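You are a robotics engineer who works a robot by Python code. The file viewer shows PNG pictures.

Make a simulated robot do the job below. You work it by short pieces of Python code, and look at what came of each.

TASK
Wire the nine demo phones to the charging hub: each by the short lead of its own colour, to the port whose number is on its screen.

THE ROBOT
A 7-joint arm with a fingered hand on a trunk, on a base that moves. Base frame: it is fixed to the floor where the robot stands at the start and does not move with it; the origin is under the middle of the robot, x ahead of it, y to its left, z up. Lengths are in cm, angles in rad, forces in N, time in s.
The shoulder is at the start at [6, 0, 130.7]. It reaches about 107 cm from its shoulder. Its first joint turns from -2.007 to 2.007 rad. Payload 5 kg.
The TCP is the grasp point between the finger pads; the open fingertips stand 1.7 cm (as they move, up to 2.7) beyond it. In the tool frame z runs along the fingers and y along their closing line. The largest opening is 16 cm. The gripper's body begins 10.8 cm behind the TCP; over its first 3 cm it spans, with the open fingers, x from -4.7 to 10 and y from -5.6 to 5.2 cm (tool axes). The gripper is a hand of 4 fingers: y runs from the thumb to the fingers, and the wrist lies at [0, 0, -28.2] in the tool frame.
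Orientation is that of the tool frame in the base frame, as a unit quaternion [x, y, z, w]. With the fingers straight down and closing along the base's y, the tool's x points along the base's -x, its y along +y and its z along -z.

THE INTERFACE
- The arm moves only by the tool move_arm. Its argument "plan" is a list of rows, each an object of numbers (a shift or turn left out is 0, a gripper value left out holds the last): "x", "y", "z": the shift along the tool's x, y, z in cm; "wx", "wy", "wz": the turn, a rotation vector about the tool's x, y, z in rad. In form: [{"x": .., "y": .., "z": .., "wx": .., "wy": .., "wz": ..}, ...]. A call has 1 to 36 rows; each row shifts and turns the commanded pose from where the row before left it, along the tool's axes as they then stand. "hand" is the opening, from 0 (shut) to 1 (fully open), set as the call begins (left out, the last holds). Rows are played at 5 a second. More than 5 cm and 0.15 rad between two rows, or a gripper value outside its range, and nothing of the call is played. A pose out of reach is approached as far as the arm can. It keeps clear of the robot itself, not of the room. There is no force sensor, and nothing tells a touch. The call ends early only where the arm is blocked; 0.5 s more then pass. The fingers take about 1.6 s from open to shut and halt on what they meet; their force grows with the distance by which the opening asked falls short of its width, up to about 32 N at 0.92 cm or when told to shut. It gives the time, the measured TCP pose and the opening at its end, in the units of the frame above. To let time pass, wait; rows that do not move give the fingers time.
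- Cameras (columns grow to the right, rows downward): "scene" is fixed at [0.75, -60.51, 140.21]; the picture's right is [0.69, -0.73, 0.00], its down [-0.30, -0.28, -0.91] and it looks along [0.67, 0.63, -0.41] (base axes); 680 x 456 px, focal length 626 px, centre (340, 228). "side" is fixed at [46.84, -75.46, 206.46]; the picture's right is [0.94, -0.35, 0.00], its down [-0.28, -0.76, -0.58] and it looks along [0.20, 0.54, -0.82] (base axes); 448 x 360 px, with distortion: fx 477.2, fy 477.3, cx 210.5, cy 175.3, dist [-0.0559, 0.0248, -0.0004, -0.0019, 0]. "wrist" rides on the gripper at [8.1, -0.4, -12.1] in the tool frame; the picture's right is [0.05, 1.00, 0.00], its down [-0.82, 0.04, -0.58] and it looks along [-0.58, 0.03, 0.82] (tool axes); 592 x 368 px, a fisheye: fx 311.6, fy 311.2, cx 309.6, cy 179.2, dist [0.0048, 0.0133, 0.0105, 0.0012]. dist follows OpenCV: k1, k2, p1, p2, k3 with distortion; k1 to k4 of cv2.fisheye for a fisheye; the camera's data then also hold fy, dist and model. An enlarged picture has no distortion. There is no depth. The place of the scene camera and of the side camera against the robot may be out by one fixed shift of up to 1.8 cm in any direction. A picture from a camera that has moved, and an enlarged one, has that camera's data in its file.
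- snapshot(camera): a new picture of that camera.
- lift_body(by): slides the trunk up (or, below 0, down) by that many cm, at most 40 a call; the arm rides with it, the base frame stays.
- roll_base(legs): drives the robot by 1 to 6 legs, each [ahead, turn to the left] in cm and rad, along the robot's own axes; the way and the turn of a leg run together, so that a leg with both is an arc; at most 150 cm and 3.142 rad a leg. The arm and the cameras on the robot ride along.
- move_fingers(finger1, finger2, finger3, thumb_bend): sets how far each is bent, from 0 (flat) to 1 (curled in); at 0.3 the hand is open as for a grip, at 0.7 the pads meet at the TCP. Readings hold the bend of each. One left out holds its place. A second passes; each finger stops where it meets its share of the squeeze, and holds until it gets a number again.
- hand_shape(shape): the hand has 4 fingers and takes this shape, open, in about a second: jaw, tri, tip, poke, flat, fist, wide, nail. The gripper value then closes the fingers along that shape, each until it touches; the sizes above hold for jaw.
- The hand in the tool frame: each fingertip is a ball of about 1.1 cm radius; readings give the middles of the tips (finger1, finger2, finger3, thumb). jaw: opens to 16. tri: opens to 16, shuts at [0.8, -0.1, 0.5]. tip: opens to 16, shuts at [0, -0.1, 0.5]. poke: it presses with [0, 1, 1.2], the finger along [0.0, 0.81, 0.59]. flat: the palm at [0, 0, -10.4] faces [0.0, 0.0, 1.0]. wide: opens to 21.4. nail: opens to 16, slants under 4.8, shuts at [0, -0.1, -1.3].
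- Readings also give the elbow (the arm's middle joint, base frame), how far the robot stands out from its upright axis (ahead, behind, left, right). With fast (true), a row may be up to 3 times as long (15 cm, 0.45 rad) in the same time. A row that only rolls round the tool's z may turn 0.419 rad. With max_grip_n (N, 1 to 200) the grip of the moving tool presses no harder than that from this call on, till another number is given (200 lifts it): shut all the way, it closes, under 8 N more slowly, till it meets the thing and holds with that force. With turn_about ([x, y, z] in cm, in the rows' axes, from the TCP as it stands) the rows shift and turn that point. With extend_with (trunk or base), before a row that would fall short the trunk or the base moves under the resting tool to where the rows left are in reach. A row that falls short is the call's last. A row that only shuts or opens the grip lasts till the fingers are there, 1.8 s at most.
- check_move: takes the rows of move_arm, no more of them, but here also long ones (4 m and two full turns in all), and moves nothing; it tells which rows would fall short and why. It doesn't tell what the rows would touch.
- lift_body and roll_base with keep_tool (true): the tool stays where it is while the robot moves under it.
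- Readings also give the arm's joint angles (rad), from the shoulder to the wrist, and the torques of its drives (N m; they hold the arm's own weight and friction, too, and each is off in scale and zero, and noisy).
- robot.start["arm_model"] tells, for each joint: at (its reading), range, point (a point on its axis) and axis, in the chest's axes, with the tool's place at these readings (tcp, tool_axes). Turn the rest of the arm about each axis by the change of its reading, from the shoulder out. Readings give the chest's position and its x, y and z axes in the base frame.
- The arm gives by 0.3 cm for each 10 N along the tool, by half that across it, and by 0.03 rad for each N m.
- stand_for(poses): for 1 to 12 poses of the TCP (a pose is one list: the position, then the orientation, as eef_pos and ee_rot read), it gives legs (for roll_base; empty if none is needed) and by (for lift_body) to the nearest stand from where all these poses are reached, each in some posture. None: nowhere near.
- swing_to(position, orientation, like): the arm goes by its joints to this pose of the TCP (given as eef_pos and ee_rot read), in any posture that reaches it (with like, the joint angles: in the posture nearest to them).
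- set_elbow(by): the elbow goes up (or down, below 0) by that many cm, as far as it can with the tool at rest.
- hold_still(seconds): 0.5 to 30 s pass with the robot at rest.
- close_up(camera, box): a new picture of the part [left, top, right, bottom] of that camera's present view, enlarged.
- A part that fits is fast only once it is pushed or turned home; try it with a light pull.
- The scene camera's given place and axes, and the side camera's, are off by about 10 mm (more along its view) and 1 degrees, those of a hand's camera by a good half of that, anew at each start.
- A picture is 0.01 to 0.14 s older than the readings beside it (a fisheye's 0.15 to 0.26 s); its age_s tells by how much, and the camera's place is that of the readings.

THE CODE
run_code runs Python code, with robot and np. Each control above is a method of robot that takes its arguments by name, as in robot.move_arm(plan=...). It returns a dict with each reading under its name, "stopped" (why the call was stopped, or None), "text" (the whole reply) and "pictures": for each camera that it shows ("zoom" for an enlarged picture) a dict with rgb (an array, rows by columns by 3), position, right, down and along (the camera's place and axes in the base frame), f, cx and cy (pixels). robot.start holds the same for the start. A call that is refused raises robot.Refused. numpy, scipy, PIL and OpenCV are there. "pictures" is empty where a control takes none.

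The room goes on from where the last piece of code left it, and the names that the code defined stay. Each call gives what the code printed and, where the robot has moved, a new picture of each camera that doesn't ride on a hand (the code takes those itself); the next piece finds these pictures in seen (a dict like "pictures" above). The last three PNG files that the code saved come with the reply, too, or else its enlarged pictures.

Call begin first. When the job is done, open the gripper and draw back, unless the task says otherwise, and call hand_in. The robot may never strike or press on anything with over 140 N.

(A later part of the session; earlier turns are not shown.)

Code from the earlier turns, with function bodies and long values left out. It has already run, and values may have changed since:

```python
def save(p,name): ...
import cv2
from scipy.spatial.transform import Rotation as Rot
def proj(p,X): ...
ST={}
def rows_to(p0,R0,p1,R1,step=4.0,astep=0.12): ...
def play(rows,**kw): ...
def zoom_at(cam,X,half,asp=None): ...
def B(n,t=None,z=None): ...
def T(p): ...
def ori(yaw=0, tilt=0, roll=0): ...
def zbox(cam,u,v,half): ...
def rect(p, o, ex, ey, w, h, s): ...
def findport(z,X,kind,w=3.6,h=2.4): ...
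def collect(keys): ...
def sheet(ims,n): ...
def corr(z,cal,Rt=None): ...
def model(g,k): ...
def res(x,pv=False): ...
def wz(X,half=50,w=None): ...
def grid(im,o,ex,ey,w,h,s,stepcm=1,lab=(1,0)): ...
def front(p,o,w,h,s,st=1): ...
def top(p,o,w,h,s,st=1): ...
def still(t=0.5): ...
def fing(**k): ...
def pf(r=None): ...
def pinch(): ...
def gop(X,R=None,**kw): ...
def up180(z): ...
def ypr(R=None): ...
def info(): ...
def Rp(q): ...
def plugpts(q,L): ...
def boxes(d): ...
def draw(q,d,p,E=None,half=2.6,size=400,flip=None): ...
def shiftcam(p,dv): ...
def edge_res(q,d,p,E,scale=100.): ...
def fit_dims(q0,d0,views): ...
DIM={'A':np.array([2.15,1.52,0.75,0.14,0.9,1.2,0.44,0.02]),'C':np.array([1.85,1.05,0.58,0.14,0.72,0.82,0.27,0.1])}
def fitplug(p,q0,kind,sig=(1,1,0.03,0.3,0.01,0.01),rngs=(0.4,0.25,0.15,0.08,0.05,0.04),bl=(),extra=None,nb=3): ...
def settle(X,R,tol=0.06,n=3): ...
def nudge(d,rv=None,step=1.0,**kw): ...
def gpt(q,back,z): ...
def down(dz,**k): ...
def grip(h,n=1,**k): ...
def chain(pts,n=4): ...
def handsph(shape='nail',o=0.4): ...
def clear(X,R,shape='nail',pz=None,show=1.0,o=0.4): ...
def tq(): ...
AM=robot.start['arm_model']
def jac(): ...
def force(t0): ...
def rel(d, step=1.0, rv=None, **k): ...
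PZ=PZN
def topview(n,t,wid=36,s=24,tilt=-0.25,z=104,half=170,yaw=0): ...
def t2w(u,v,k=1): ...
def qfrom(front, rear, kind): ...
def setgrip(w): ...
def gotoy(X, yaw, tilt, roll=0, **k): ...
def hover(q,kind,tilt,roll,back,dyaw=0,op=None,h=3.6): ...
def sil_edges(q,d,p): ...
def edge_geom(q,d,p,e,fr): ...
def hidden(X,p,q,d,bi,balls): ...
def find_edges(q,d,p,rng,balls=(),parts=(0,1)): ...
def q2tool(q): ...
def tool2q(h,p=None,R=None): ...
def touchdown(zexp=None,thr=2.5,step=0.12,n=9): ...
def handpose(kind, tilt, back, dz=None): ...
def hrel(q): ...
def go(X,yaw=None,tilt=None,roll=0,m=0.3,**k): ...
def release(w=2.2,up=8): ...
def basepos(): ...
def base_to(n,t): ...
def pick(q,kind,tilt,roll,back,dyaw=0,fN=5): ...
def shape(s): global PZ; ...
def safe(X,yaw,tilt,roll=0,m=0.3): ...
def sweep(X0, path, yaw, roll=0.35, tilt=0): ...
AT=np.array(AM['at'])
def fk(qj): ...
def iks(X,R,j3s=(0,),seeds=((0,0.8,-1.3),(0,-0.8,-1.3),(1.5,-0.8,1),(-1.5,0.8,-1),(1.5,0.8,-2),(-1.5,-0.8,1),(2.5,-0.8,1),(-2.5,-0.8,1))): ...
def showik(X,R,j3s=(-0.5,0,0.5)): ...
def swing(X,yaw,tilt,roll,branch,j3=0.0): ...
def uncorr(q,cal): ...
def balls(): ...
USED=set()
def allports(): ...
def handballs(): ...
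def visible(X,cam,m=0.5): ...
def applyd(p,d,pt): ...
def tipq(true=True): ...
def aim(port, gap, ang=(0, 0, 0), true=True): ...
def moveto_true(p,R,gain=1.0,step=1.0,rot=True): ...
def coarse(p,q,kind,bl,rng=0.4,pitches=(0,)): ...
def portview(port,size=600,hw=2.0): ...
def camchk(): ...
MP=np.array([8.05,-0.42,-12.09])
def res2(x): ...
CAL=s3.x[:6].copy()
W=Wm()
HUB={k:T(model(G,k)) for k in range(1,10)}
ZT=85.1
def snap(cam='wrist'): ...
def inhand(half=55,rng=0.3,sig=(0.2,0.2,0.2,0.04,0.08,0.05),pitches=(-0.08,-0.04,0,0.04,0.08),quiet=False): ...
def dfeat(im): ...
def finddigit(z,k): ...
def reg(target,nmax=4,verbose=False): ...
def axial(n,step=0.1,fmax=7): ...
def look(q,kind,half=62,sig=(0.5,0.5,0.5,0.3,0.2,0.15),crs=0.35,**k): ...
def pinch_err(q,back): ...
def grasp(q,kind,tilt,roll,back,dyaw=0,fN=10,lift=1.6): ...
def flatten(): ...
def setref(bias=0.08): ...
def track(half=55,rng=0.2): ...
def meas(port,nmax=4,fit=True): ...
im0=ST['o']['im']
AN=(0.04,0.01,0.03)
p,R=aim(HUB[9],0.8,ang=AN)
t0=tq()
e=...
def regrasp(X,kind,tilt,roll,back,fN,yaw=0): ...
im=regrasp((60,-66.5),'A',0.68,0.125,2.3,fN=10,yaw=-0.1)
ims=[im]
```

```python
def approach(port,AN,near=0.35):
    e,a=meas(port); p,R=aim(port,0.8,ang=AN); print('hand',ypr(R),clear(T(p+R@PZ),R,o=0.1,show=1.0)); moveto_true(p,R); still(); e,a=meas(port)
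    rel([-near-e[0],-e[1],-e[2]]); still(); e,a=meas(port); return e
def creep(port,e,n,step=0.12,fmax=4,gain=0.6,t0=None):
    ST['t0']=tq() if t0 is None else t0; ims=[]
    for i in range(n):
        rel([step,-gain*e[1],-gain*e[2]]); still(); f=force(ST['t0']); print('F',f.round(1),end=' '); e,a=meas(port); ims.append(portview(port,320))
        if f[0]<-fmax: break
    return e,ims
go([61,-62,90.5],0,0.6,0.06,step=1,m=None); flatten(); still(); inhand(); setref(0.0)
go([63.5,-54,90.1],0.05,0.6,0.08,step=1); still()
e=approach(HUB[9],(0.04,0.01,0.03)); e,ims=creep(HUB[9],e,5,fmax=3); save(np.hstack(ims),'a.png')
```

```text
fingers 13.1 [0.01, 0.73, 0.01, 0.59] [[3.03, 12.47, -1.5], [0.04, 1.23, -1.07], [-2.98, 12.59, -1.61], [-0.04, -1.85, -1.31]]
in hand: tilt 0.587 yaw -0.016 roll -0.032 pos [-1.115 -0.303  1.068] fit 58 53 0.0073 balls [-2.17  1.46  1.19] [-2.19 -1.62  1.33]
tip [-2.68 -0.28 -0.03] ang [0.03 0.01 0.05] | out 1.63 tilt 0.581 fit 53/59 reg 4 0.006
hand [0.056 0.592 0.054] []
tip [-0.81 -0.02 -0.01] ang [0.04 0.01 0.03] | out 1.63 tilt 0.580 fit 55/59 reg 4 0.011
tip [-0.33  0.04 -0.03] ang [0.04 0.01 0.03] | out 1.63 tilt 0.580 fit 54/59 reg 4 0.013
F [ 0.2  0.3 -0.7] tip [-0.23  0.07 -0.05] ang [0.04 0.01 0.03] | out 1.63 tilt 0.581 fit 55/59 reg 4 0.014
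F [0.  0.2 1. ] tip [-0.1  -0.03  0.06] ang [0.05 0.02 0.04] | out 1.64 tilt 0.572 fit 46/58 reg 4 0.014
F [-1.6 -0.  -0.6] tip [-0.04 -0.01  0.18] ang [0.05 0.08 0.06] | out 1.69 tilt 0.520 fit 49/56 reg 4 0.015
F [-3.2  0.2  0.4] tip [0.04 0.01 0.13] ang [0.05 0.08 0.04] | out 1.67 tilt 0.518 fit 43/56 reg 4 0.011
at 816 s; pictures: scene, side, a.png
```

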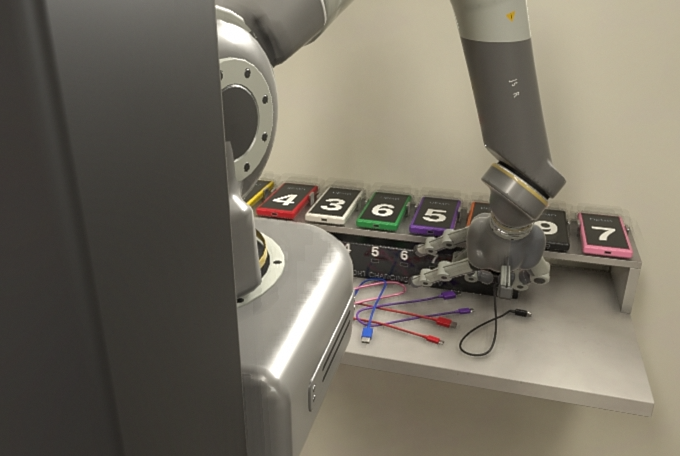

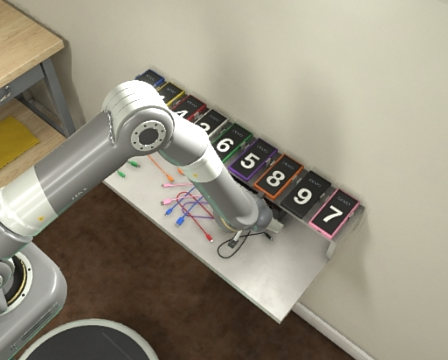

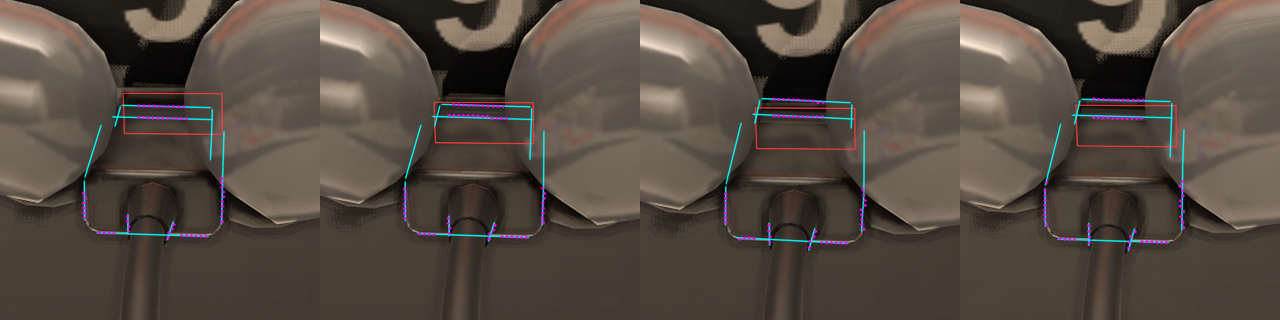

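```python
def raw(half=1.7,size=560,gam=0.6):
    w=snap(); X=T(ST['p']+ST['R']@np.array([-1.0,-0.2,0.6])); z=wz(X,50,w); c=proj(z,B(X))[0]; k=size/(2*half*z['f']/15.3)
    M=np.array([[k,0,size/2-k*c[0]],[0,k,size/2-k*c[1]]]); im=cv2.warpAffine(z['rgb'],M,(size,size),flags=cv2.INTER_CUBIC)[::-1,::-1]
    im=im.astype(float)/max(np.percentile(im,99),1); return (np.clip(im,0,1)**gam*255).astype(np.uint8)
a=raw(); rel([-0.5,0,0]); still(); b=raw(); print(force(ST['t0'])); e,_=meas(HUB[9]); save(np.hstack([a,b]),'a.png')
```

```text
[-0.003  0.09  -0.193]
tip [-0.25  0.02  0.14] ang [0.04 0.09 0.03] | out 1.67 tilt 0.505 fit 50/58 reg 4 0.014
at 817 s; pictures: scene, side, a.png
```

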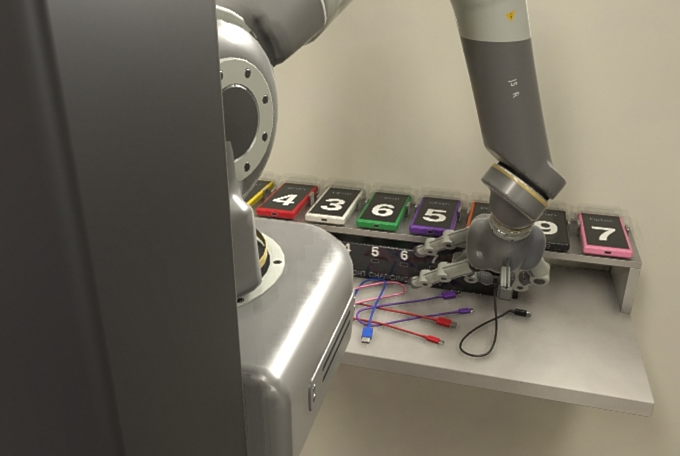

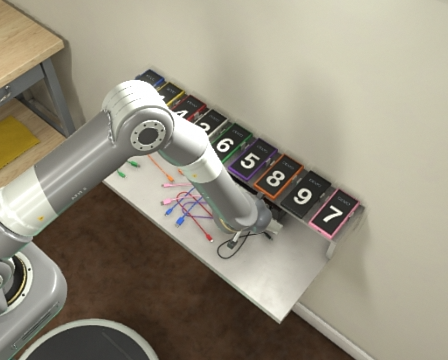

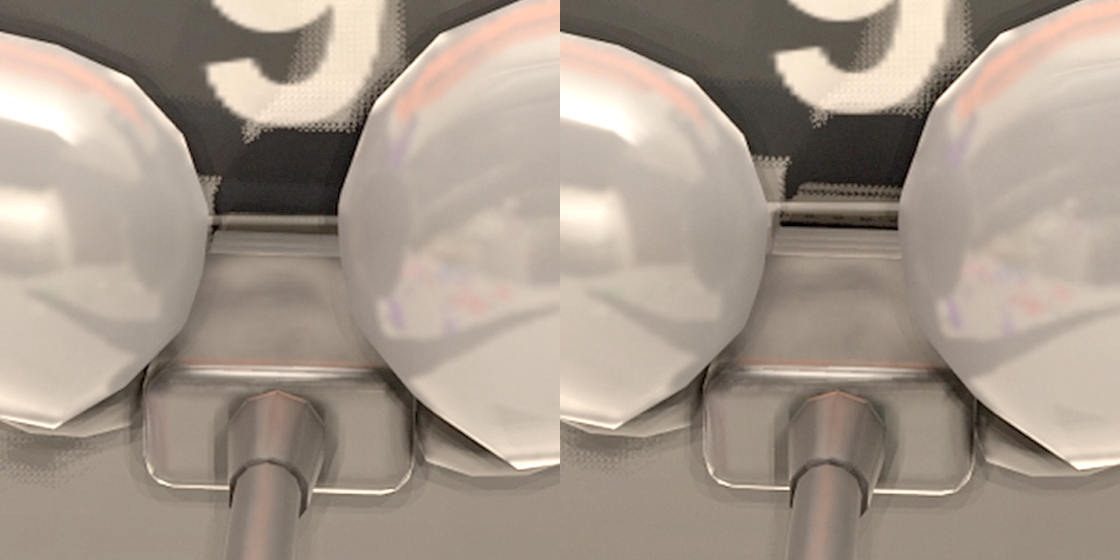

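```python
rel([-3,0,0]); still()
p,R=ST['ref']; ST['hand']=(p+R[:,0]*1.63,R); inhand(); setref(0.0); im0=ST['o']['im']
def approach(port,AN,near=0.3):
    e,a=meas(port,fit=False); p,R=aim(port,0.8,ang=AN); print('hand',ypr(R),clear(T(p+R@PZ),R,o=0.1,show=1.0)); moveto_true(p,R); still(); e,a=meas(port,fit=False)
    rel([-near-e[0],-e[1],-e[2]]); still(); e,a=meas(port,fit=False); return e
def creep(port,e,n,step=0.12,fmax=4,gain=0.6,t0=None):
    ST['t0']=tq() if t0 is None else t0; ims=[]
    for i in range(n):
        g=gain if e[0]<0.1 else gain/3
        rel([step,-g*e[1],-g*e[2]]); still(); f=force(ST['t0']); print('F',f.round(1),end=' '); e,a=meas(port,fit=False); ims.append(raw(size=280))
        if f[0]<-fmax: break
    return e,ims
e=approach(HUB[9],(0.04,0.01,0.03)); e,ims=creep(HUB[9],e,10,step=0.14,fmax=7); save(sheet(ims,5),'a.png')
```

```text
in hand: tilt 0.553 yaw -0.010 roll -0.020 pos [-1.065 -0.297  0.931] fit 56 52 0.002 balls [-1.95  1.45  1.06] [-2.03 -1.6   1.34]
tip [-3.36  0.13  0.08] ang [0.04 0.04 0.04] | out 1.53 tilt 0.553 fit 0/0 reg 4 0.002
hand [0.051 0.564 0.05 ] [('f3', 'hub', 0.93)]
tip [-0.82 -0.07 -0.05] ang [0.04 0.01 0.03] | out 1.53 tilt 0.553 fit 0/0 reg 4 0.017
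tip [-0.32  0.03  0.02] ang [0.04 0.01 0.03] | out 1.53 tilt 0.553 fit 0/0 reg 4 0.012
F [ 0.5 -0.6  0.3] tip [-0.16 -0.02  0.  ] ang [0.04 0.01 0.03] | out 1.53 tilt 0.553 fit 0/0 reg 4 0.013
F [-2.2 -0.6  0.3] tip [-0.12 -0.01  0.  ] ang [0.04 0.02 0.03] | out 1.53 tilt 0.553 fit 0/0 reg 4 0.016
F [-4.6  0.6  0.4] tip [-0.03 -0.02  0.01] ang [0.04 0.02 0.03] | out 1.53 tilt 0.553 fit 0/0 reg 4 0.011
F [-5.   0.8  0.8] tip [ 0.03 -0.03 -0.02] ang [0.04 0.02 0.03] | out 1.53 tilt 0.553 fit 0/0 reg 4 0.012
F [-7.6  1.2  0.4] tip [ 0.08 -0.03 -0.  ] ang [0.04 0.01 0.03] | out 1.53 tilt 0.553 fit 0/0 reg 4 0.014
at 826 s; pictures: scene, side, a.png
```

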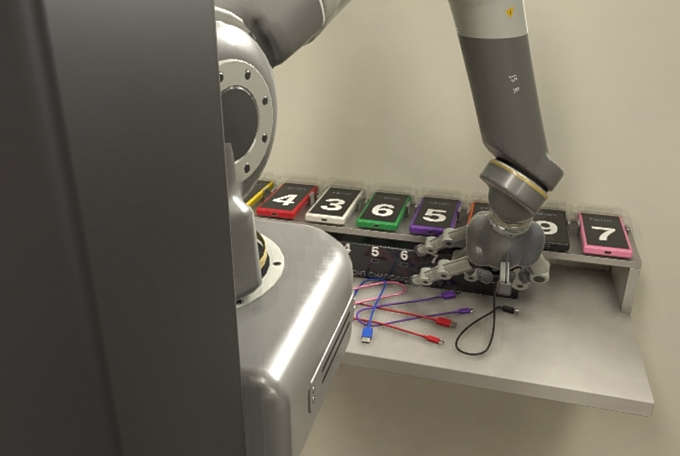

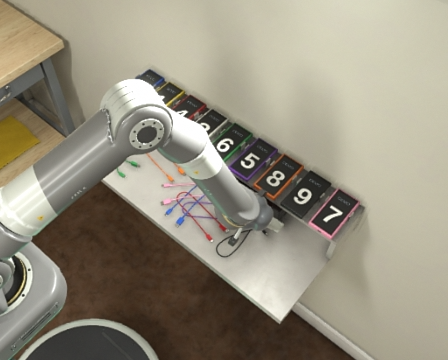

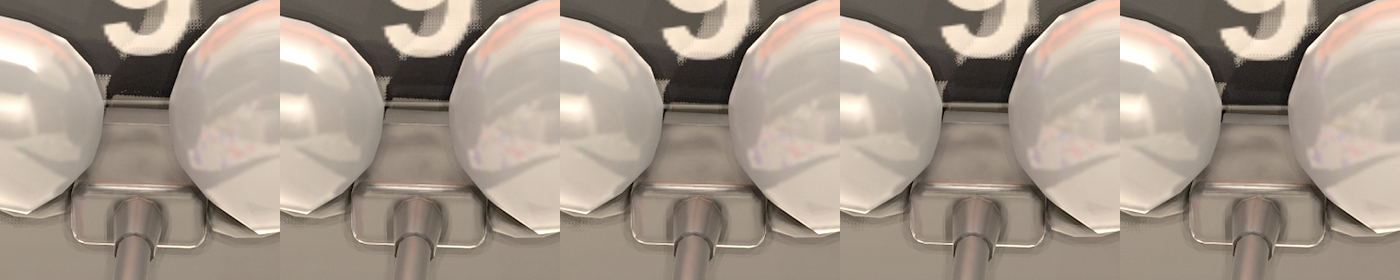

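```python
def wrench(t0):
    r=ST['r']; qj=np.array(r['joint angles'])-AT; Rm=np.eye(3); t=np.zeros(3); J=[]; C=np.array(r['chest axes']).T; c=np.array(r['chest position']); X=ST['p']+ST['R']@PZ
    for i in range(7):
        pt=Rm@np.array(AM['point'][i])+t; ax=Rm@np.array(AM['axis'][i]); a=C@ax; J.append(np.r_[T(np.cross(a,(X-c-C@pt)/100)),T(a)])
        D=Rot.from_rotvec(ax/np.linalg.norm(ax)*qj[i]).as_matrix(); Rm=D@Rm; t=D@(t-pt)+pt
    w=np.array([1,1,1,1,3,3,3.]); A=np.vstack([np.array(J)*w[:,None],np.diag([.01,.01,.01,.2,.5,.2])]); return -np.linalg.lstsq(A,np.r_[(tq()-t0)*w,np.zeros(6)],rcond=None)[0]
print(wrench(ST['t0']).round(2),tq()-ST['t0'])
def turn_tip(rv,d=(0,0,0)):
    tp=tipq(False)[0]; c=B(tp); D=W@Rot.from_rotvec(rv).as_matrix()@W.T
    play(rows_to(ST['p'],ST['R'],c+D@(ST['p']-c)+B(d),D@ST['R'],0.5,0.02))
turn_tip([0.03,-0.02,0.04],[-0.2,0,0]); still(); print(wrench(ST['t0']).round(2)); e,a=meas(HUB[9],fit=False)
def creep(port,e,n,step=0.12,fmax=4,gain=0.6,t0=None):
    ST['t0']=tq() if t0 is None else t0; ims=[]
    for i in range(n):
        g=gain if e[0]<0.0 else gain/3
        rel([step,-g*e[1],-g*e[2]]); still(); f=wrench(ST['t0']); print('F',f[:3].round(1),'Mz %.2f'%f[5],end=' '); e,a=meas(port,fit=False); ims.append(raw(size=280))
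        if f[0]<-fmax: break
    return e,ims
e,ims=creep(HUB[9],e,5,step=0.14,fmax=7,t0=ST['t0']); save(sheet(ims,5),'a.png')
```

```text
[-7.66  1.01  0.19  0.09 -0.02  0.06] [-1.21 -2.91  0.49 -4.26  0.66 -0.45  0.03]
[-3.04 -1.11 -0.19  0.04  0.01 -0.02]
tip [0.09 0.   0.01] ang [0.08 0.03 0.06] | out 1.53 tilt 0.553 fit 0/0 reg 4 0.015
F [-4.4 -0.8 -0.4] Mz 0.03 tip [ 0.1 -0.  -0. ] ang [0.08 0.03 0.06] | out 1.53 tilt 0.553 fit 0/0 reg 4 0.014
F [-7.  -1.1 -0.2] Mz 0.04 tip [ 0.11 -0.   -0.01] ang [0.08 0.03 0.06] | out 1.53 tilt 0.553 fit 0/0 reg 4 0.012
F [-8.8 -0.3 -0.1] Mz 0.14 tip [ 0.16 -0.01 -0.02] ang [0.08 0.03 0.06] | out 1.53 tilt 0.553 fit 0/0 reg 4 0.015
at 830 s; pictures: scene, side, a.png
```

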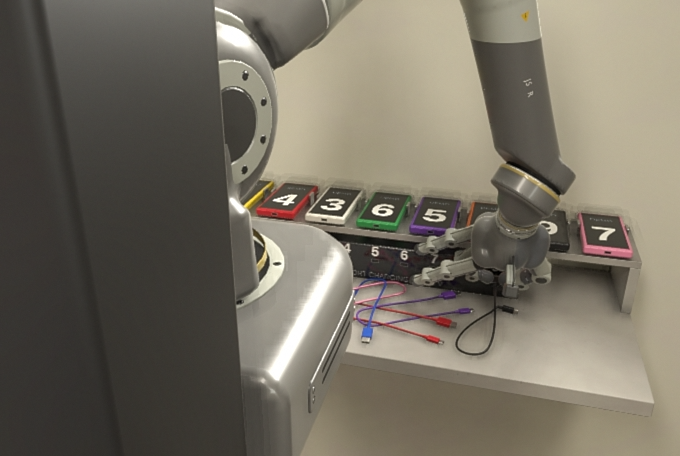

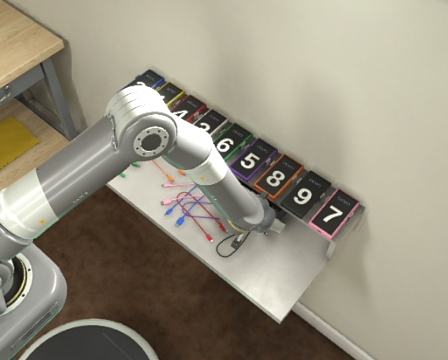

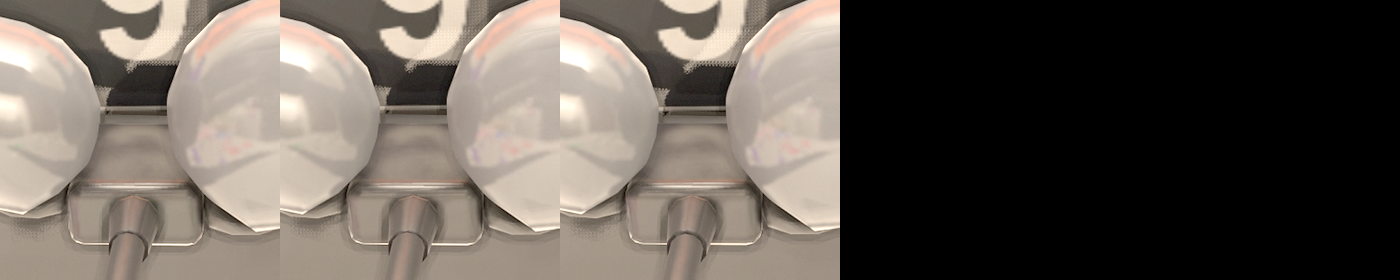

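```python
turn_tip([-0.06,0.03,-0.07],[-0.1,0,0]); still(); print(wrench(ST['t0']).round(2)); e,a=meas(HUB[9],fit=False); im0=raw(size=280)
e,ims=creep(HUB[9],e,4,step=0.14,fmax=13,t0=ST['t0']); save(sheet([im0]+ims,5),'a.png'); pf()
```

```text
[-6.66 -0.84  0.95 -0.17 -0.33  0.  ]
tip [ 0.22 -0.01  0.01] ang [0.02 0.   0.01] | out 1.53 tilt 0.553 fit 0/0 reg 4 0.011
F [-7.6 -1.1 -0.2] Mz 0.25 tip [ 0.23 -0.01  0.02] ang [0.02 0.   0.01] | out 1.53 tilt 0.553 fit 0/0 reg 4 0.013
F [-9.8 -1.7  0. ] Mz 0.42 tip [ 0.23 -0.01  0.02] ang [0.02 0.   0.01] | out 1.53 tilt 0.553 fit 0/0 reg 4 0.014
F [-13.9  -1.2   0.7] Mz 0.45 tip [ 0.27 -0.02  0.02] ang [0.02 0.   0.01] | out 1.53 tilt 0.553 fit 0/0 reg 4 0.014
fingers 13.21 [0.0, 0.73, 0.0, 0.59] [[2.98, 12.54, -1.57], [-0.01, 1.27, -1.08], [-3.0, 12.7, -1.74], [-0.04, -1.85, -1.31]]
at 835 s; pictures: scene, side, a.png
```

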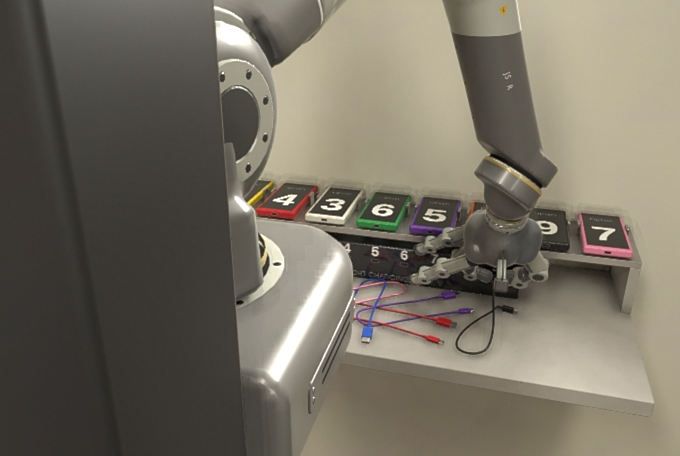

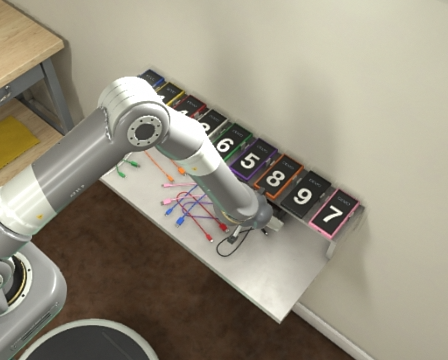

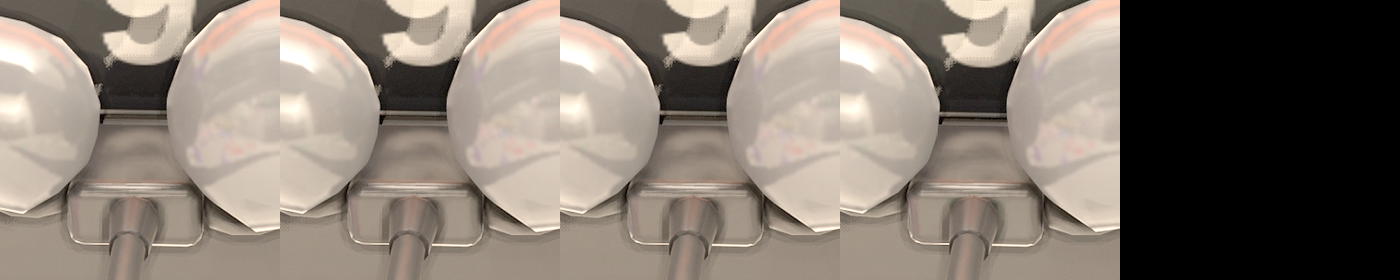

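```python
def unload(t0,target=-1.0):
    for i in range(4):
        f=wrench(t0)
        if f[0]>target-1 : break
        rel([max(-0.3,(f[0]-target)/30),np.clip(f[1]/60,-.05,.05),np.clip(f[2]/40,-.05,.05)]); still()
    print('unloaded',wrench(t0).round(1))
def seat(port,kind,d0,half=55):
    # pose of a plug that sits in a port
    d=DIM[kind]; q=np.r_[port+[d0-d[4],0,0],0,0,0]; reg(port); z=applyd(wz(q[:3]-[0.7,0,0],half),ST['d'],ST['p']); bl=[(b[0]+ST['d'][:3],b[1]) for b in balls()]
    best=None
    for dd in (-0.3,-0.15,0,0.15,0.3):
        q1=q.copy(); q1[0]+=dd
        q2,o=fitplug(z,q1,kind,sig=(0.3,0.05,0.05,0.05,0.05,0.05),bl=bl,rngs=(0.1,0.06,0.04,0.03),nb=9,extra=lambda x:((x[:3]+Rp(x)[:,0]*(port[0]-x[0]))-port)[1:]/0.02*0.02)
        if best is None or o['good']>best[1]['good']: best=(q2,o)
    q2,o=best; print('gap to face %.2f (in %.2f)'%(port[0]-q2[0],q2[0]+d[4]-port[0]),'ang',q2[3:].round(2),'fit %d/%d'%(o['good'],o['n'])); return q2,o
unload(ST['t0']); grip(1.6/16,max_grip_n=200); pf(); still(1)
a=raw(half=2.2,size=400); q,o=seat(HUB[9],'A',0.4)
rel([-2,0,1.5]); still(); q,o2=seat(HUB[9],'A',0.4)
save(np.hstack([a,o['im'],o2['im']]),'a.png')
```

```text
unloaded [-0.3 -2.3  1.1  0.3 -0.2  0.3]
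nail 1.64 [0.01, 0.71, 0.0, 0.56] [[2.96, 12.53, -1.55], [-0.04, 1.89, -1.13], [-3.03, 12.52, -1.49], [-0.01, -2.05, -1.43]]
gap to face 0.49 (in 0.41) ang [-0.04  0.04 -0.02] fit 59/62
gap to face 0.50 (in 0.40) ang [-0.04  0.04 -0.03] fit 62/64
at 842 s; pictures: scene, side, a.png
```

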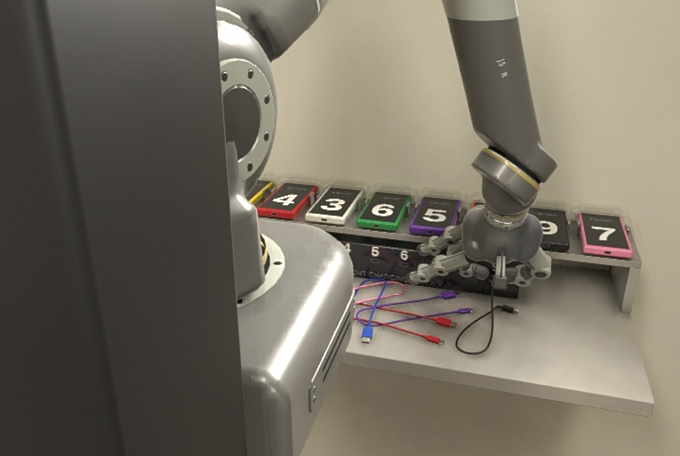

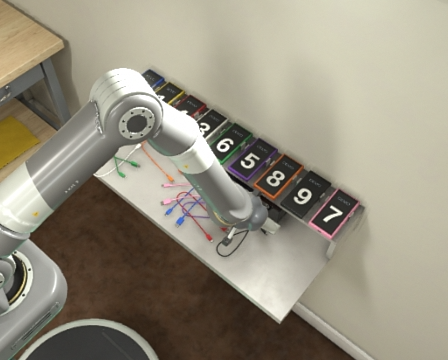

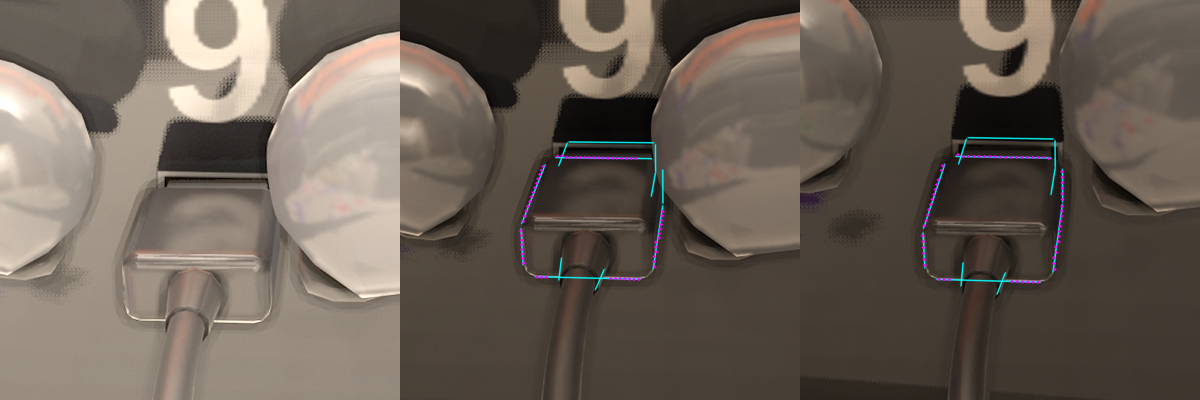

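```python
def tpinch(): return T(ST['pt']+ST['Rtrue']@PZ)
def to_true(X,R,port,n=2,tol=0.07,step=1.0):
    for i in range(n):
        reg(port,nmax=3)
        if i and np.linalg.norm(tpinch()-X)<tol: return
        moveto_true(B(X)-R@PZ,R,step=step); still()
    reg(port,nmax=3)
def pushhome(port,kind,gap,tilt=0.55,yaw=0.04,fmax=22,h=0.78,op=0.15):
    L=DIM[kind][0]; R=ori(yaw,tilt,0); X=port+[-gap-L-1.17-0.45,0.0,h]
    print(clear(port+[-L-1.1,0,h],R,o=-0.3,show=0.6))
    to_true(X+[0,0,1.5],R,port,n=1); to_true(X,R,port); grip(op/16); still(); pf(); reg(port,nmax=3); print('start',tpinch()-port)
    rel([0.1,0,0]); still(); t0=tq(); ims=[raw(half=2.2,size=280)]; last=None
    for i in range(14):
        reg(port,nmax=3); e=tpinch()-port-[0,0,h]; rel([0.16,-0.3*e[1],-0.3*e[2]]); still(); f=wrench(t0); reg(port,nmax=3); e=tpinch()-port
        print('F',f[:3].round(1),'Mz %.2f'%f[5],e.round(2)); 
        if i%2 or f[0]<-fmax: ims.append(raw(half=2.2,size=280))
        if f[0]<-fmax: break
    rel([-1.0,0,0],0.4); grip(1.6/16); rel([-0.5,0,1.5]); still(); return ims
ims=pushhome(HUB[9],'A',0.5,fmax=18); q,o=seat(HUB[9],'A',0.8); save(sheet(ims,5),'a.png'); save(o['im'],'b.png')
```

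```text
[('f3', 'hub', 0.13)]
nail 0.0 [0.12, 0.76, 0.12, 0.84] [[3.03, 11.24, -0.62], [-0.04, 0.58, -1.08], [-2.95, 11.22, -0.52], [-0.05, -1.15, -1.31]]
start [-4.268 -0.017  0.836]
F [-2.7 -0.5 -0.5] Mz 0.10 [-4.16 -0.05  0.79]
F [-5.9 -0.4 -0.3] Mz 0.08 [-4.1  -0.04  0.78]
F [-8.2 -0.2 -1.1] Mz -0.01 [-4.   -0.    0.77]
F [-10.2  -0.8  -1.3] Mz 0.19 [-3.98 -0.04  0.74]
F [-11.8  -0.2  -0.4] Mz 0.07 [-3.94 -0.09  0.78]
F [-13.9  -2.1  -0.9] Mz 0.45 [-3.91 -0.08  0.73]
F [-13.   -3.   -1.6] Mz 0.83 [-3.76 -0.16  0.79]
F [-15.4  -3.5  -0.5] Mz 0.93 [-3.73 -0.13  0.76]
F [-16.9  -4.1  -0.7] Mz 1.06 [-3.69 -0.11  0.75]
F [-20.2  -5.5  -0.2] Mz 1.18 [-3.63 -0.12  0.73]
gap to face -0.05 (in 0.95) ang [ 0.06 -0.02  0.01] fit 29/34
at 863 s; pictures: scene, side, a.png, b.png
```

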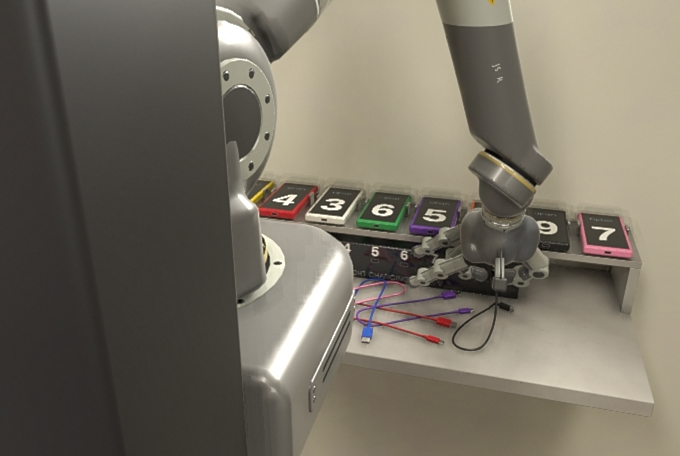

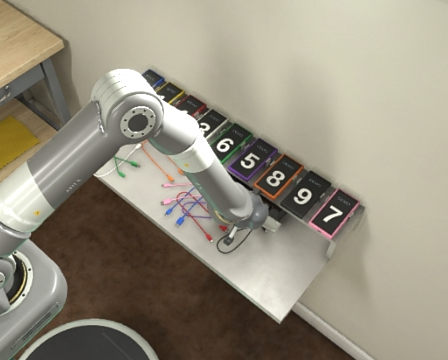

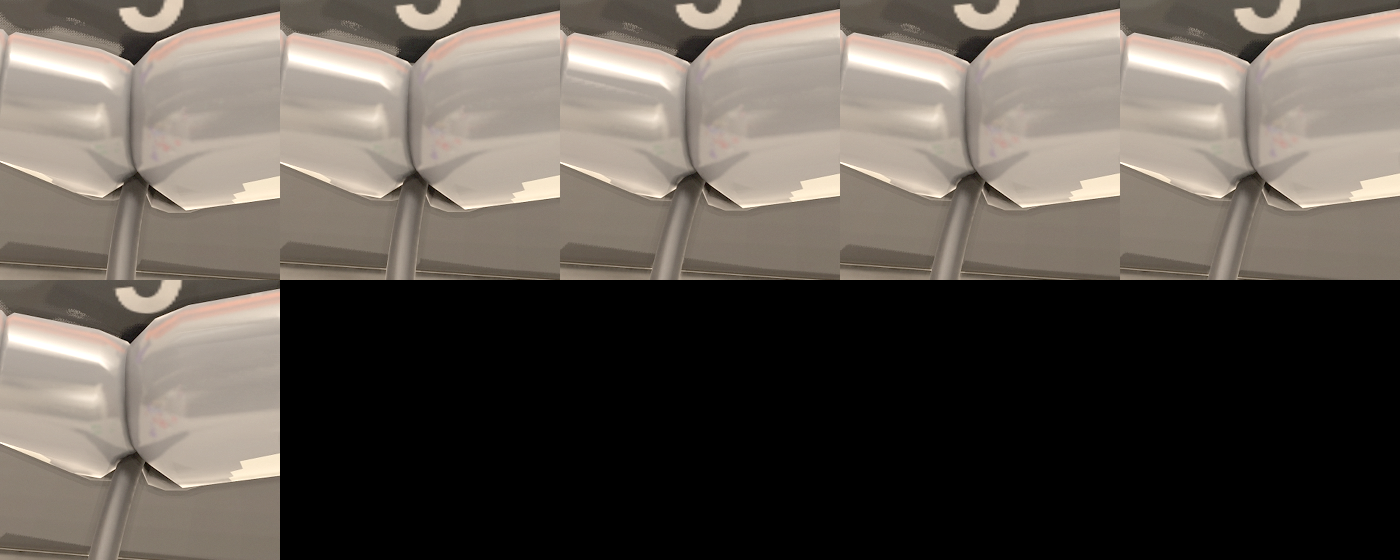

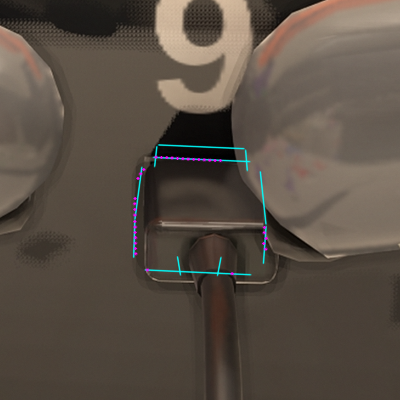

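```python
def inspect(port,kind,d0,X=None,tilt=0.15):
    setgrip(4.5); X=port+[-7.0,0.5,5.5] if X is None else X
    go(X,0,tilt,0,step=2); still(); q,o=seat(port,kind,d0,half=50)
    z=applyd(wz(port+[-1,0,0],50),ST['d'],ST['p']); im=rect(z,port+[-1.2,0,DIM[kind][6]/2],[0,-1,0],[-1,0,0],4,4,100).astype(float)
    im=(np.clip(im/np.percentile(im,99),0,1)**0.7*255).astype(np.uint8); cv2.line(im,(0,80),(110,80),(0,255,255),1); cv2.line(im,(290,80),(400,80),(0,255,255),1)
    return np.hstack([o['im'],im])
ST['yaw']=0; save(inspect(HUB[9],'A',0.75),'a.png'); save(zoom_at('scene',B(HUB[9]),57),'b.png')
```

```text
gap to face 0.02 (in 0.88) ang [0.04 0.04 0.02] fit 49/51
at 866 s; pictures: scene, side, a.png, b.png
```

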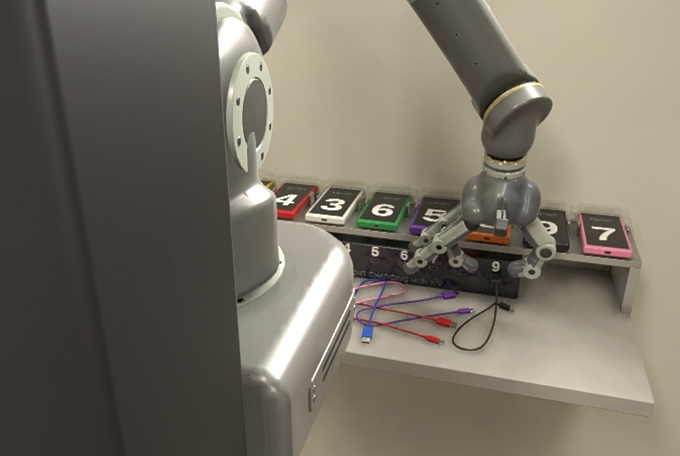

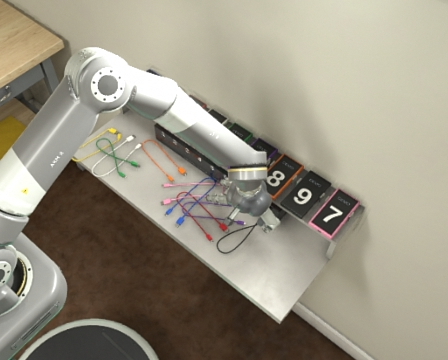

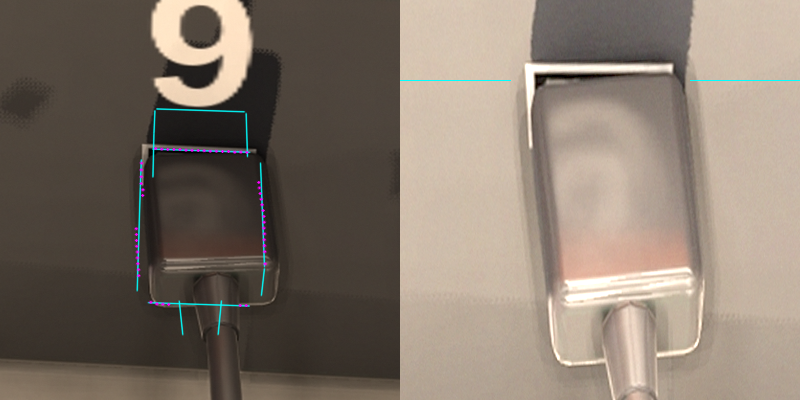

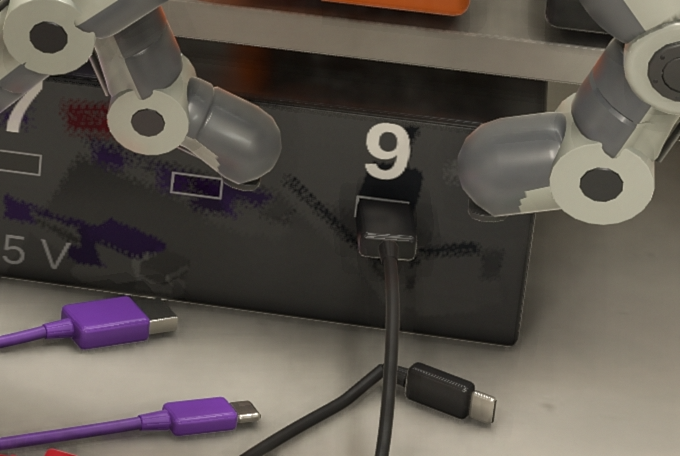

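```python
def pushhome(port,kind,gap,tilt=0.55,yaw=0.04,fmax=20,h=0.75,op=0.4,dy=0.0):
    L=DIM[kind][0]; R=ori(yaw,tilt,0); X=port+[-gap-L-1.17-0.4,dy,h]
    if ST['r']['gripper_width']>1.9: setgrip(1.6)
    to_true(X+[0,0,1.5],R,port,n=1,step=2); to_true(X,R,port); grip(op/16); still(); pf(); reg(port,nmax=3); print('start',(tpinch()-port).round(2))
    rel([0.1,0,0]); still(); t0=tq(); ims=[raw(half=2.2,size=280)]; reg(port,nmax=3)
    for i in range(16):
        e=tpinch()-port-[0,dy,h]; rel([0.16,-0.3*e[1],-0.3*e[2]]); still(); f=wrench(t0); reg(port,nmax=3); e=tpinch()-port
        print('F',f[:3].round(1),'Mz %.2f'%f[5],e.round(2)); 
        if i%3==2 or f[0]<-fmax: ims.append(raw(half=2.2,size=280))
        if f[0]<-fmax: break
    rel([-1.0,0,0],0.4); grip(1.6/16); rel([-0.5,0,1.5]); still(); return ims
ims=pushhome(HUB[9],'A',0.15,fmax=22,dy=-0.05); save(sheet(ims,5),'a.png'); save(inspect(HUB[9],'A',0.85),'b.png')
```

```text
nail 0.31 [0.02, 0.74, 0.03, 0.85] [[3.05, 12.53, -1.51], [0.02, 1.18, -1.19], [-3.01, 12.15, -1.2], [-0.01, -1.5, -1.42]]
start [-3.94 -0.09  0.78]
F [ 0.2 -0.2  0.8] Mz 0.01 [-3.63 -0.1   0.77]
F [-3.5  0.7  1.4] Mz -0.24 [-3.55 -0.09  0.77]
F [-4.  -0.3 -0.1] Mz -0.03 [-3.48 -0.08  0.73]
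F [-6.  -0.7 -0.7] Mz -0.01 [-3.5  -0.18  0.74]
F [-10.1  -1.    0.5] Mz -0.04 [-3.48 -0.22  0.83]
F [-12.3  -1.3   0.4] Mz -0.12 [-3.46 -0.11  0.79]
F [-13.9  -2.6  -0.7] Mz 0.12 [-3.45 -0.14  0.78]
F [-17.2  -1.5   0.3] Mz 0.07 [-3.45 -0.14  0.77]
F [-21.9  -1.    1.5] Mz 0.04 [-3.38 -0.12  0.74]
F [-21.9  -0.6  -0.9] Mz 0.34 [-3.19 -0.16  0.67]
F [-25.2  -0.   -1.4] Mz -0.03 [-3.24 -0.15  0.72]
gap to face -0.05 (in 0.95) ang [0.   0.03 0.  ] fit 55/68
at 893 s; pictures: scene, side, a.png, b.png
```

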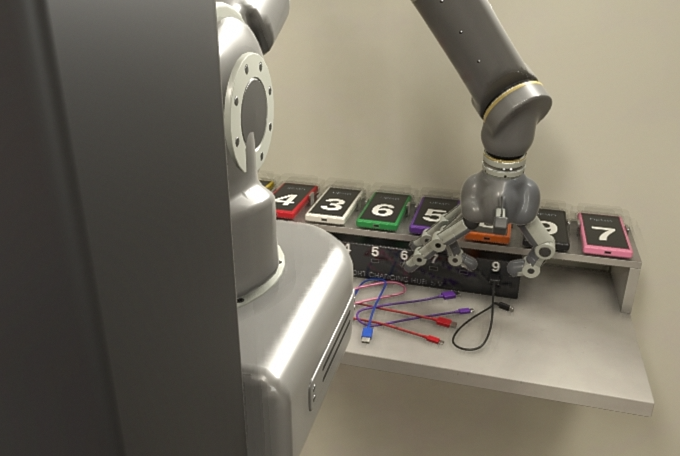

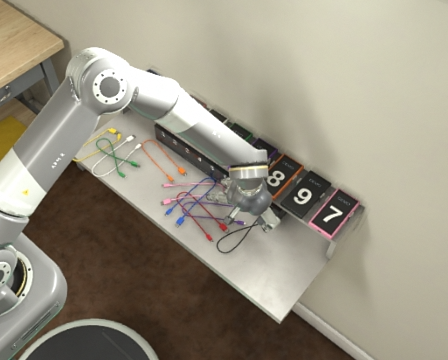

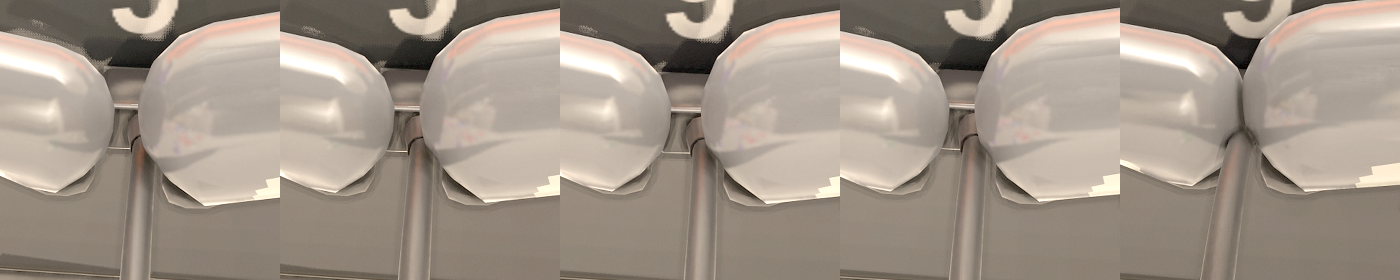

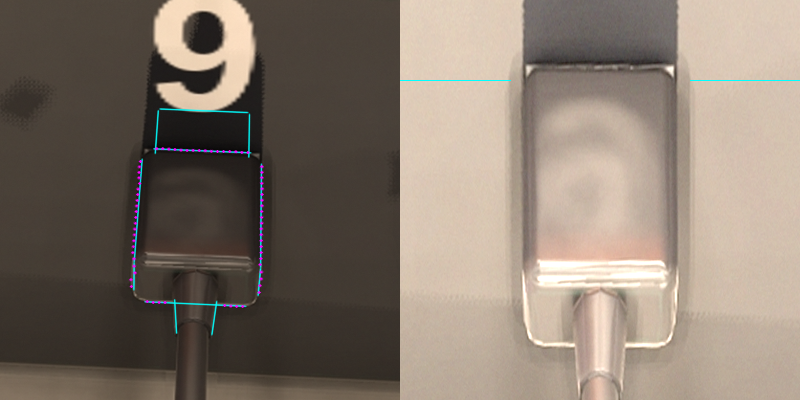

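```python
USED.add(9)
go([55,-56,103],0,-0.2); setgrip(14); b=topview(55,-58,wid=36,s=24,half=175,z=104,tilt=-0.25); save(b,'b.png'); info()
```

```text
pinch [ 54.917 -58.184 103.989] yaw,tilt,roll [ 0.001 -0.242  0.   ] j [-0.045, 0.969, -0.726, 1.499, -2.246, -1.326, 1.169] t 896.3
at 896 s; pictures: scene, side, b.png
```

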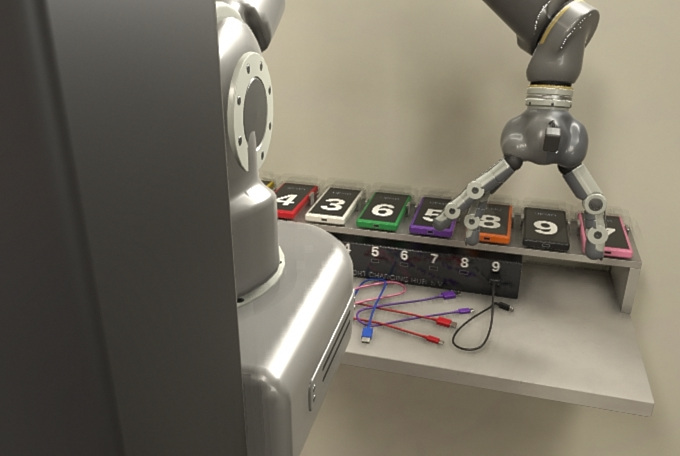

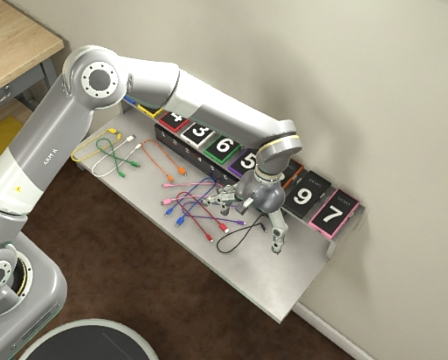

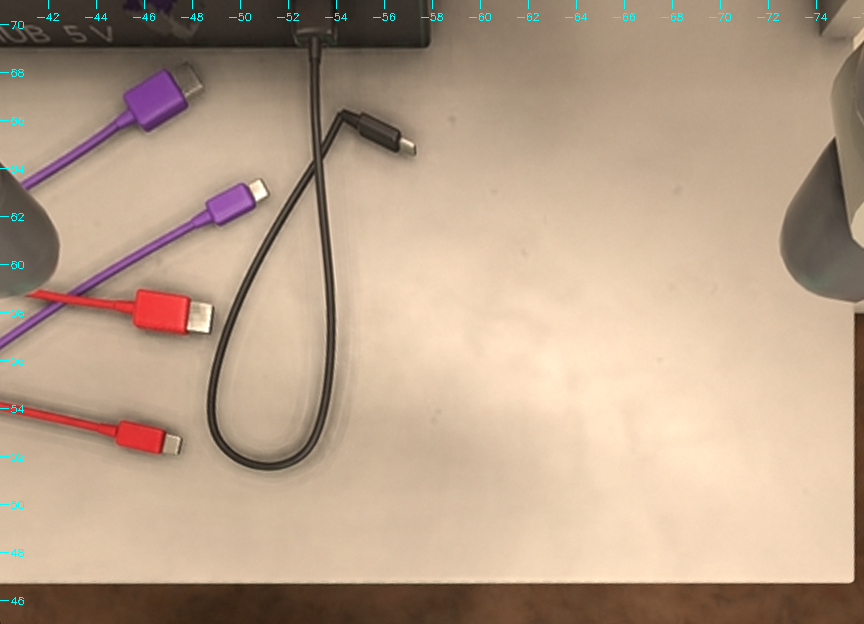

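```python
def sweep(X0,path,yaw,roll=0.0,tilt=0,pre=None,back=None,cam='scene'):
    R=ori(yaw,tilt,roll)
    for X in [X0]+list(path):
        c=[x for x in clear([X[0],X[1],86.5],R,'poke',show=0.25) if x[:2]!=('th','table')]
        if c: raise RuntimeError('no room %s'%c)
    Xh=np.array([X0[0],X0[1],88.6])
    while clear(Xh,R,'poke',show=0.25): Xh[2]-=0.2
    go(Xh+[-4,0,4] if pre is None else pre,yaw,tilt,roll); go(Xh,yaw,tilt,roll,m=0.1,step=1.5)
    gop(np.array([X0[0],X0[1],87.1]),R,step=1); still(); snap(); d=np.array([X0[0],X0[1],87.1])-pinch(); rel(d); still()
    touchdown(); down(-0.15)
    ims=[zoom_at(cam,B(pinch()),70)['rgb']]; X=np.array(X0,float)
    for Y in path:
        rel([Y[0]-X[0],Y[1]-X[1],0],0.5); dlast=np.array(Y)-X; X=np.array(Y,float)
    still(); ims.append(zoom_at(cam,B(pinch()),70)['rgb'])
    dlast=dlast/np.linalg.norm(dlast); rel([-0.9*dlast[0],-0.9*dlast[1],0.1],0.5); rel([0,0,6],2)
    return np.hstack(ims)
go([56,-58,102],0,0.4); shape('poke')
im=sweep((67.55,-56.3),[(64,-57),(59.5,-60.5)],0,0.0,0.6); save(im,'a.png'); save(zbox('scene',520,320,90),'b.png')
```

```text
poke 0.0 [0.81, 0.81, 0.81, 0.35] [[2.95, 1.39, -3.9], [0.01, 1.42, -4.03], [-2.99, 1.37, -3.87], [-0.01, 0.02, 0.42]]
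touch [ 67.63  -56.157  86.814] [-0.302  2.165  2.883]
at 920 s; pictures: scene, side, a.png, b.png
```

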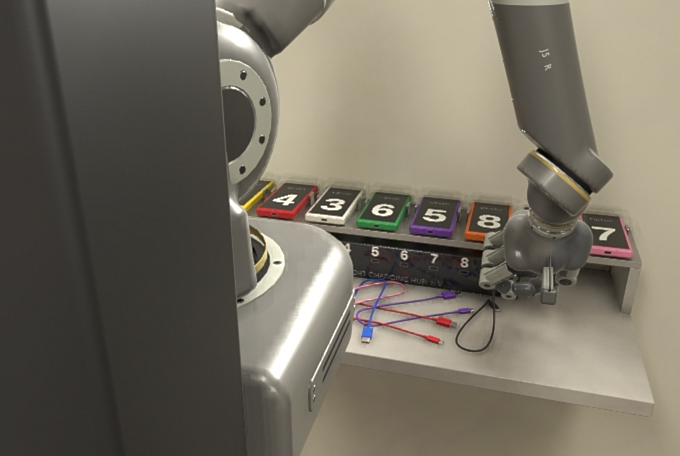

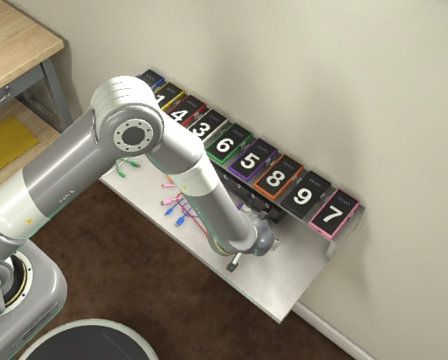

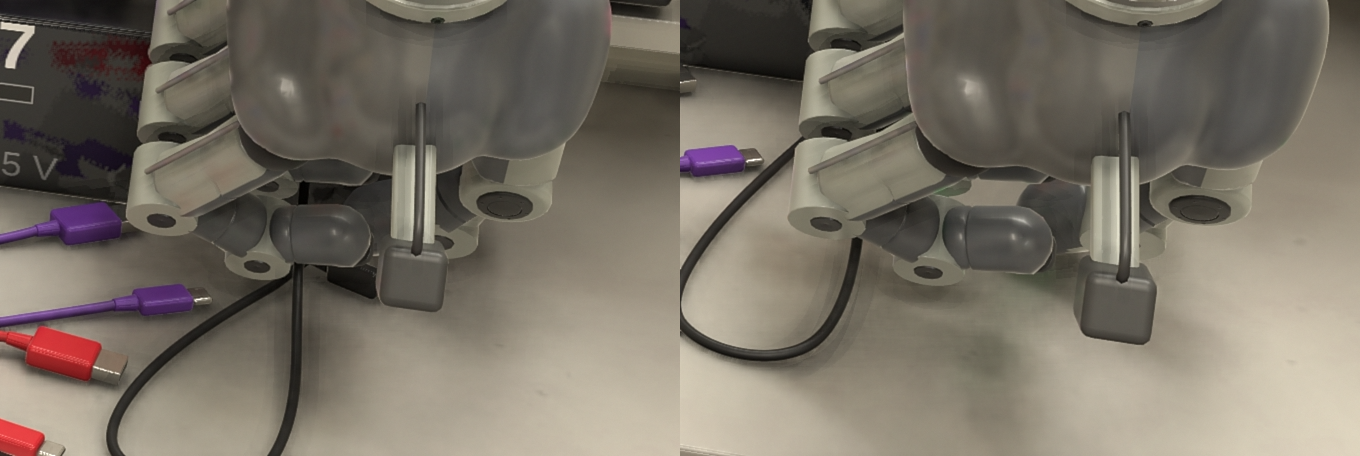

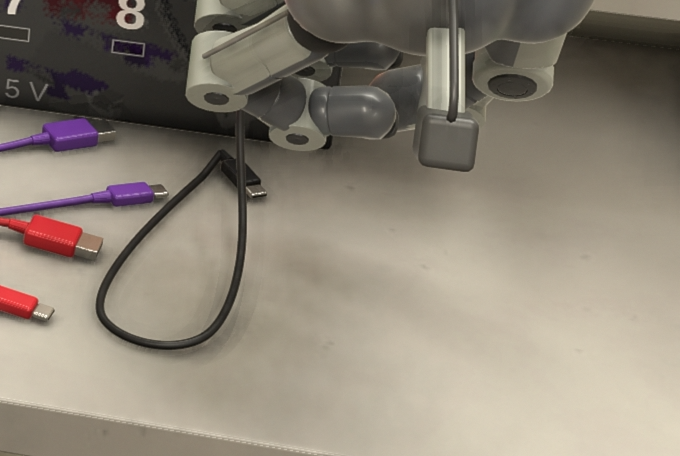

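```python
go([54,-54,102],0,0.0); shape('nail'); setgrip(14); b=topview(54,-55,wid=30,s=24,half=160,z=103,tilt=-0.25); save(b,'b.png'); info()
showik(np.array([51.8,-51.2,86.5]),ori(1.57,0,0),(-0.4,0))
```

```text
nail 16.01 [0.02, 0.29, 0.02, 0.3] [[2.97, 12.6, -1.52], [0.02, 9.08, 0.63], [-2.98, 12.45, -1.57], [0.03, -9.3, 0.49]]
pinch [ 54.087 -55.247 103.246] yaw,tilt,roll [ 0.004 -0.252 -0.   ] j [-0.113, 0.96, -0.747, 1.567, -2.232, -1.295, 1.164] t 928.3
[ 0.05  1.03 -0.4   1.83  0.71  0.53  1.97] margin 0.74
[ 0.05  1.03 -0.4   1.83 -2.16 -0.53 -0.9 ] margin 0.71
[ 0.38  0.97  0.    1.83 -0.1   0.39  2.68] margin 0.32
[ 0.38  0.97  0.    1.83 -3.04 -0.39 -0.27] margin -0.18
at 928 s; pictures: scene, side, b.png
```

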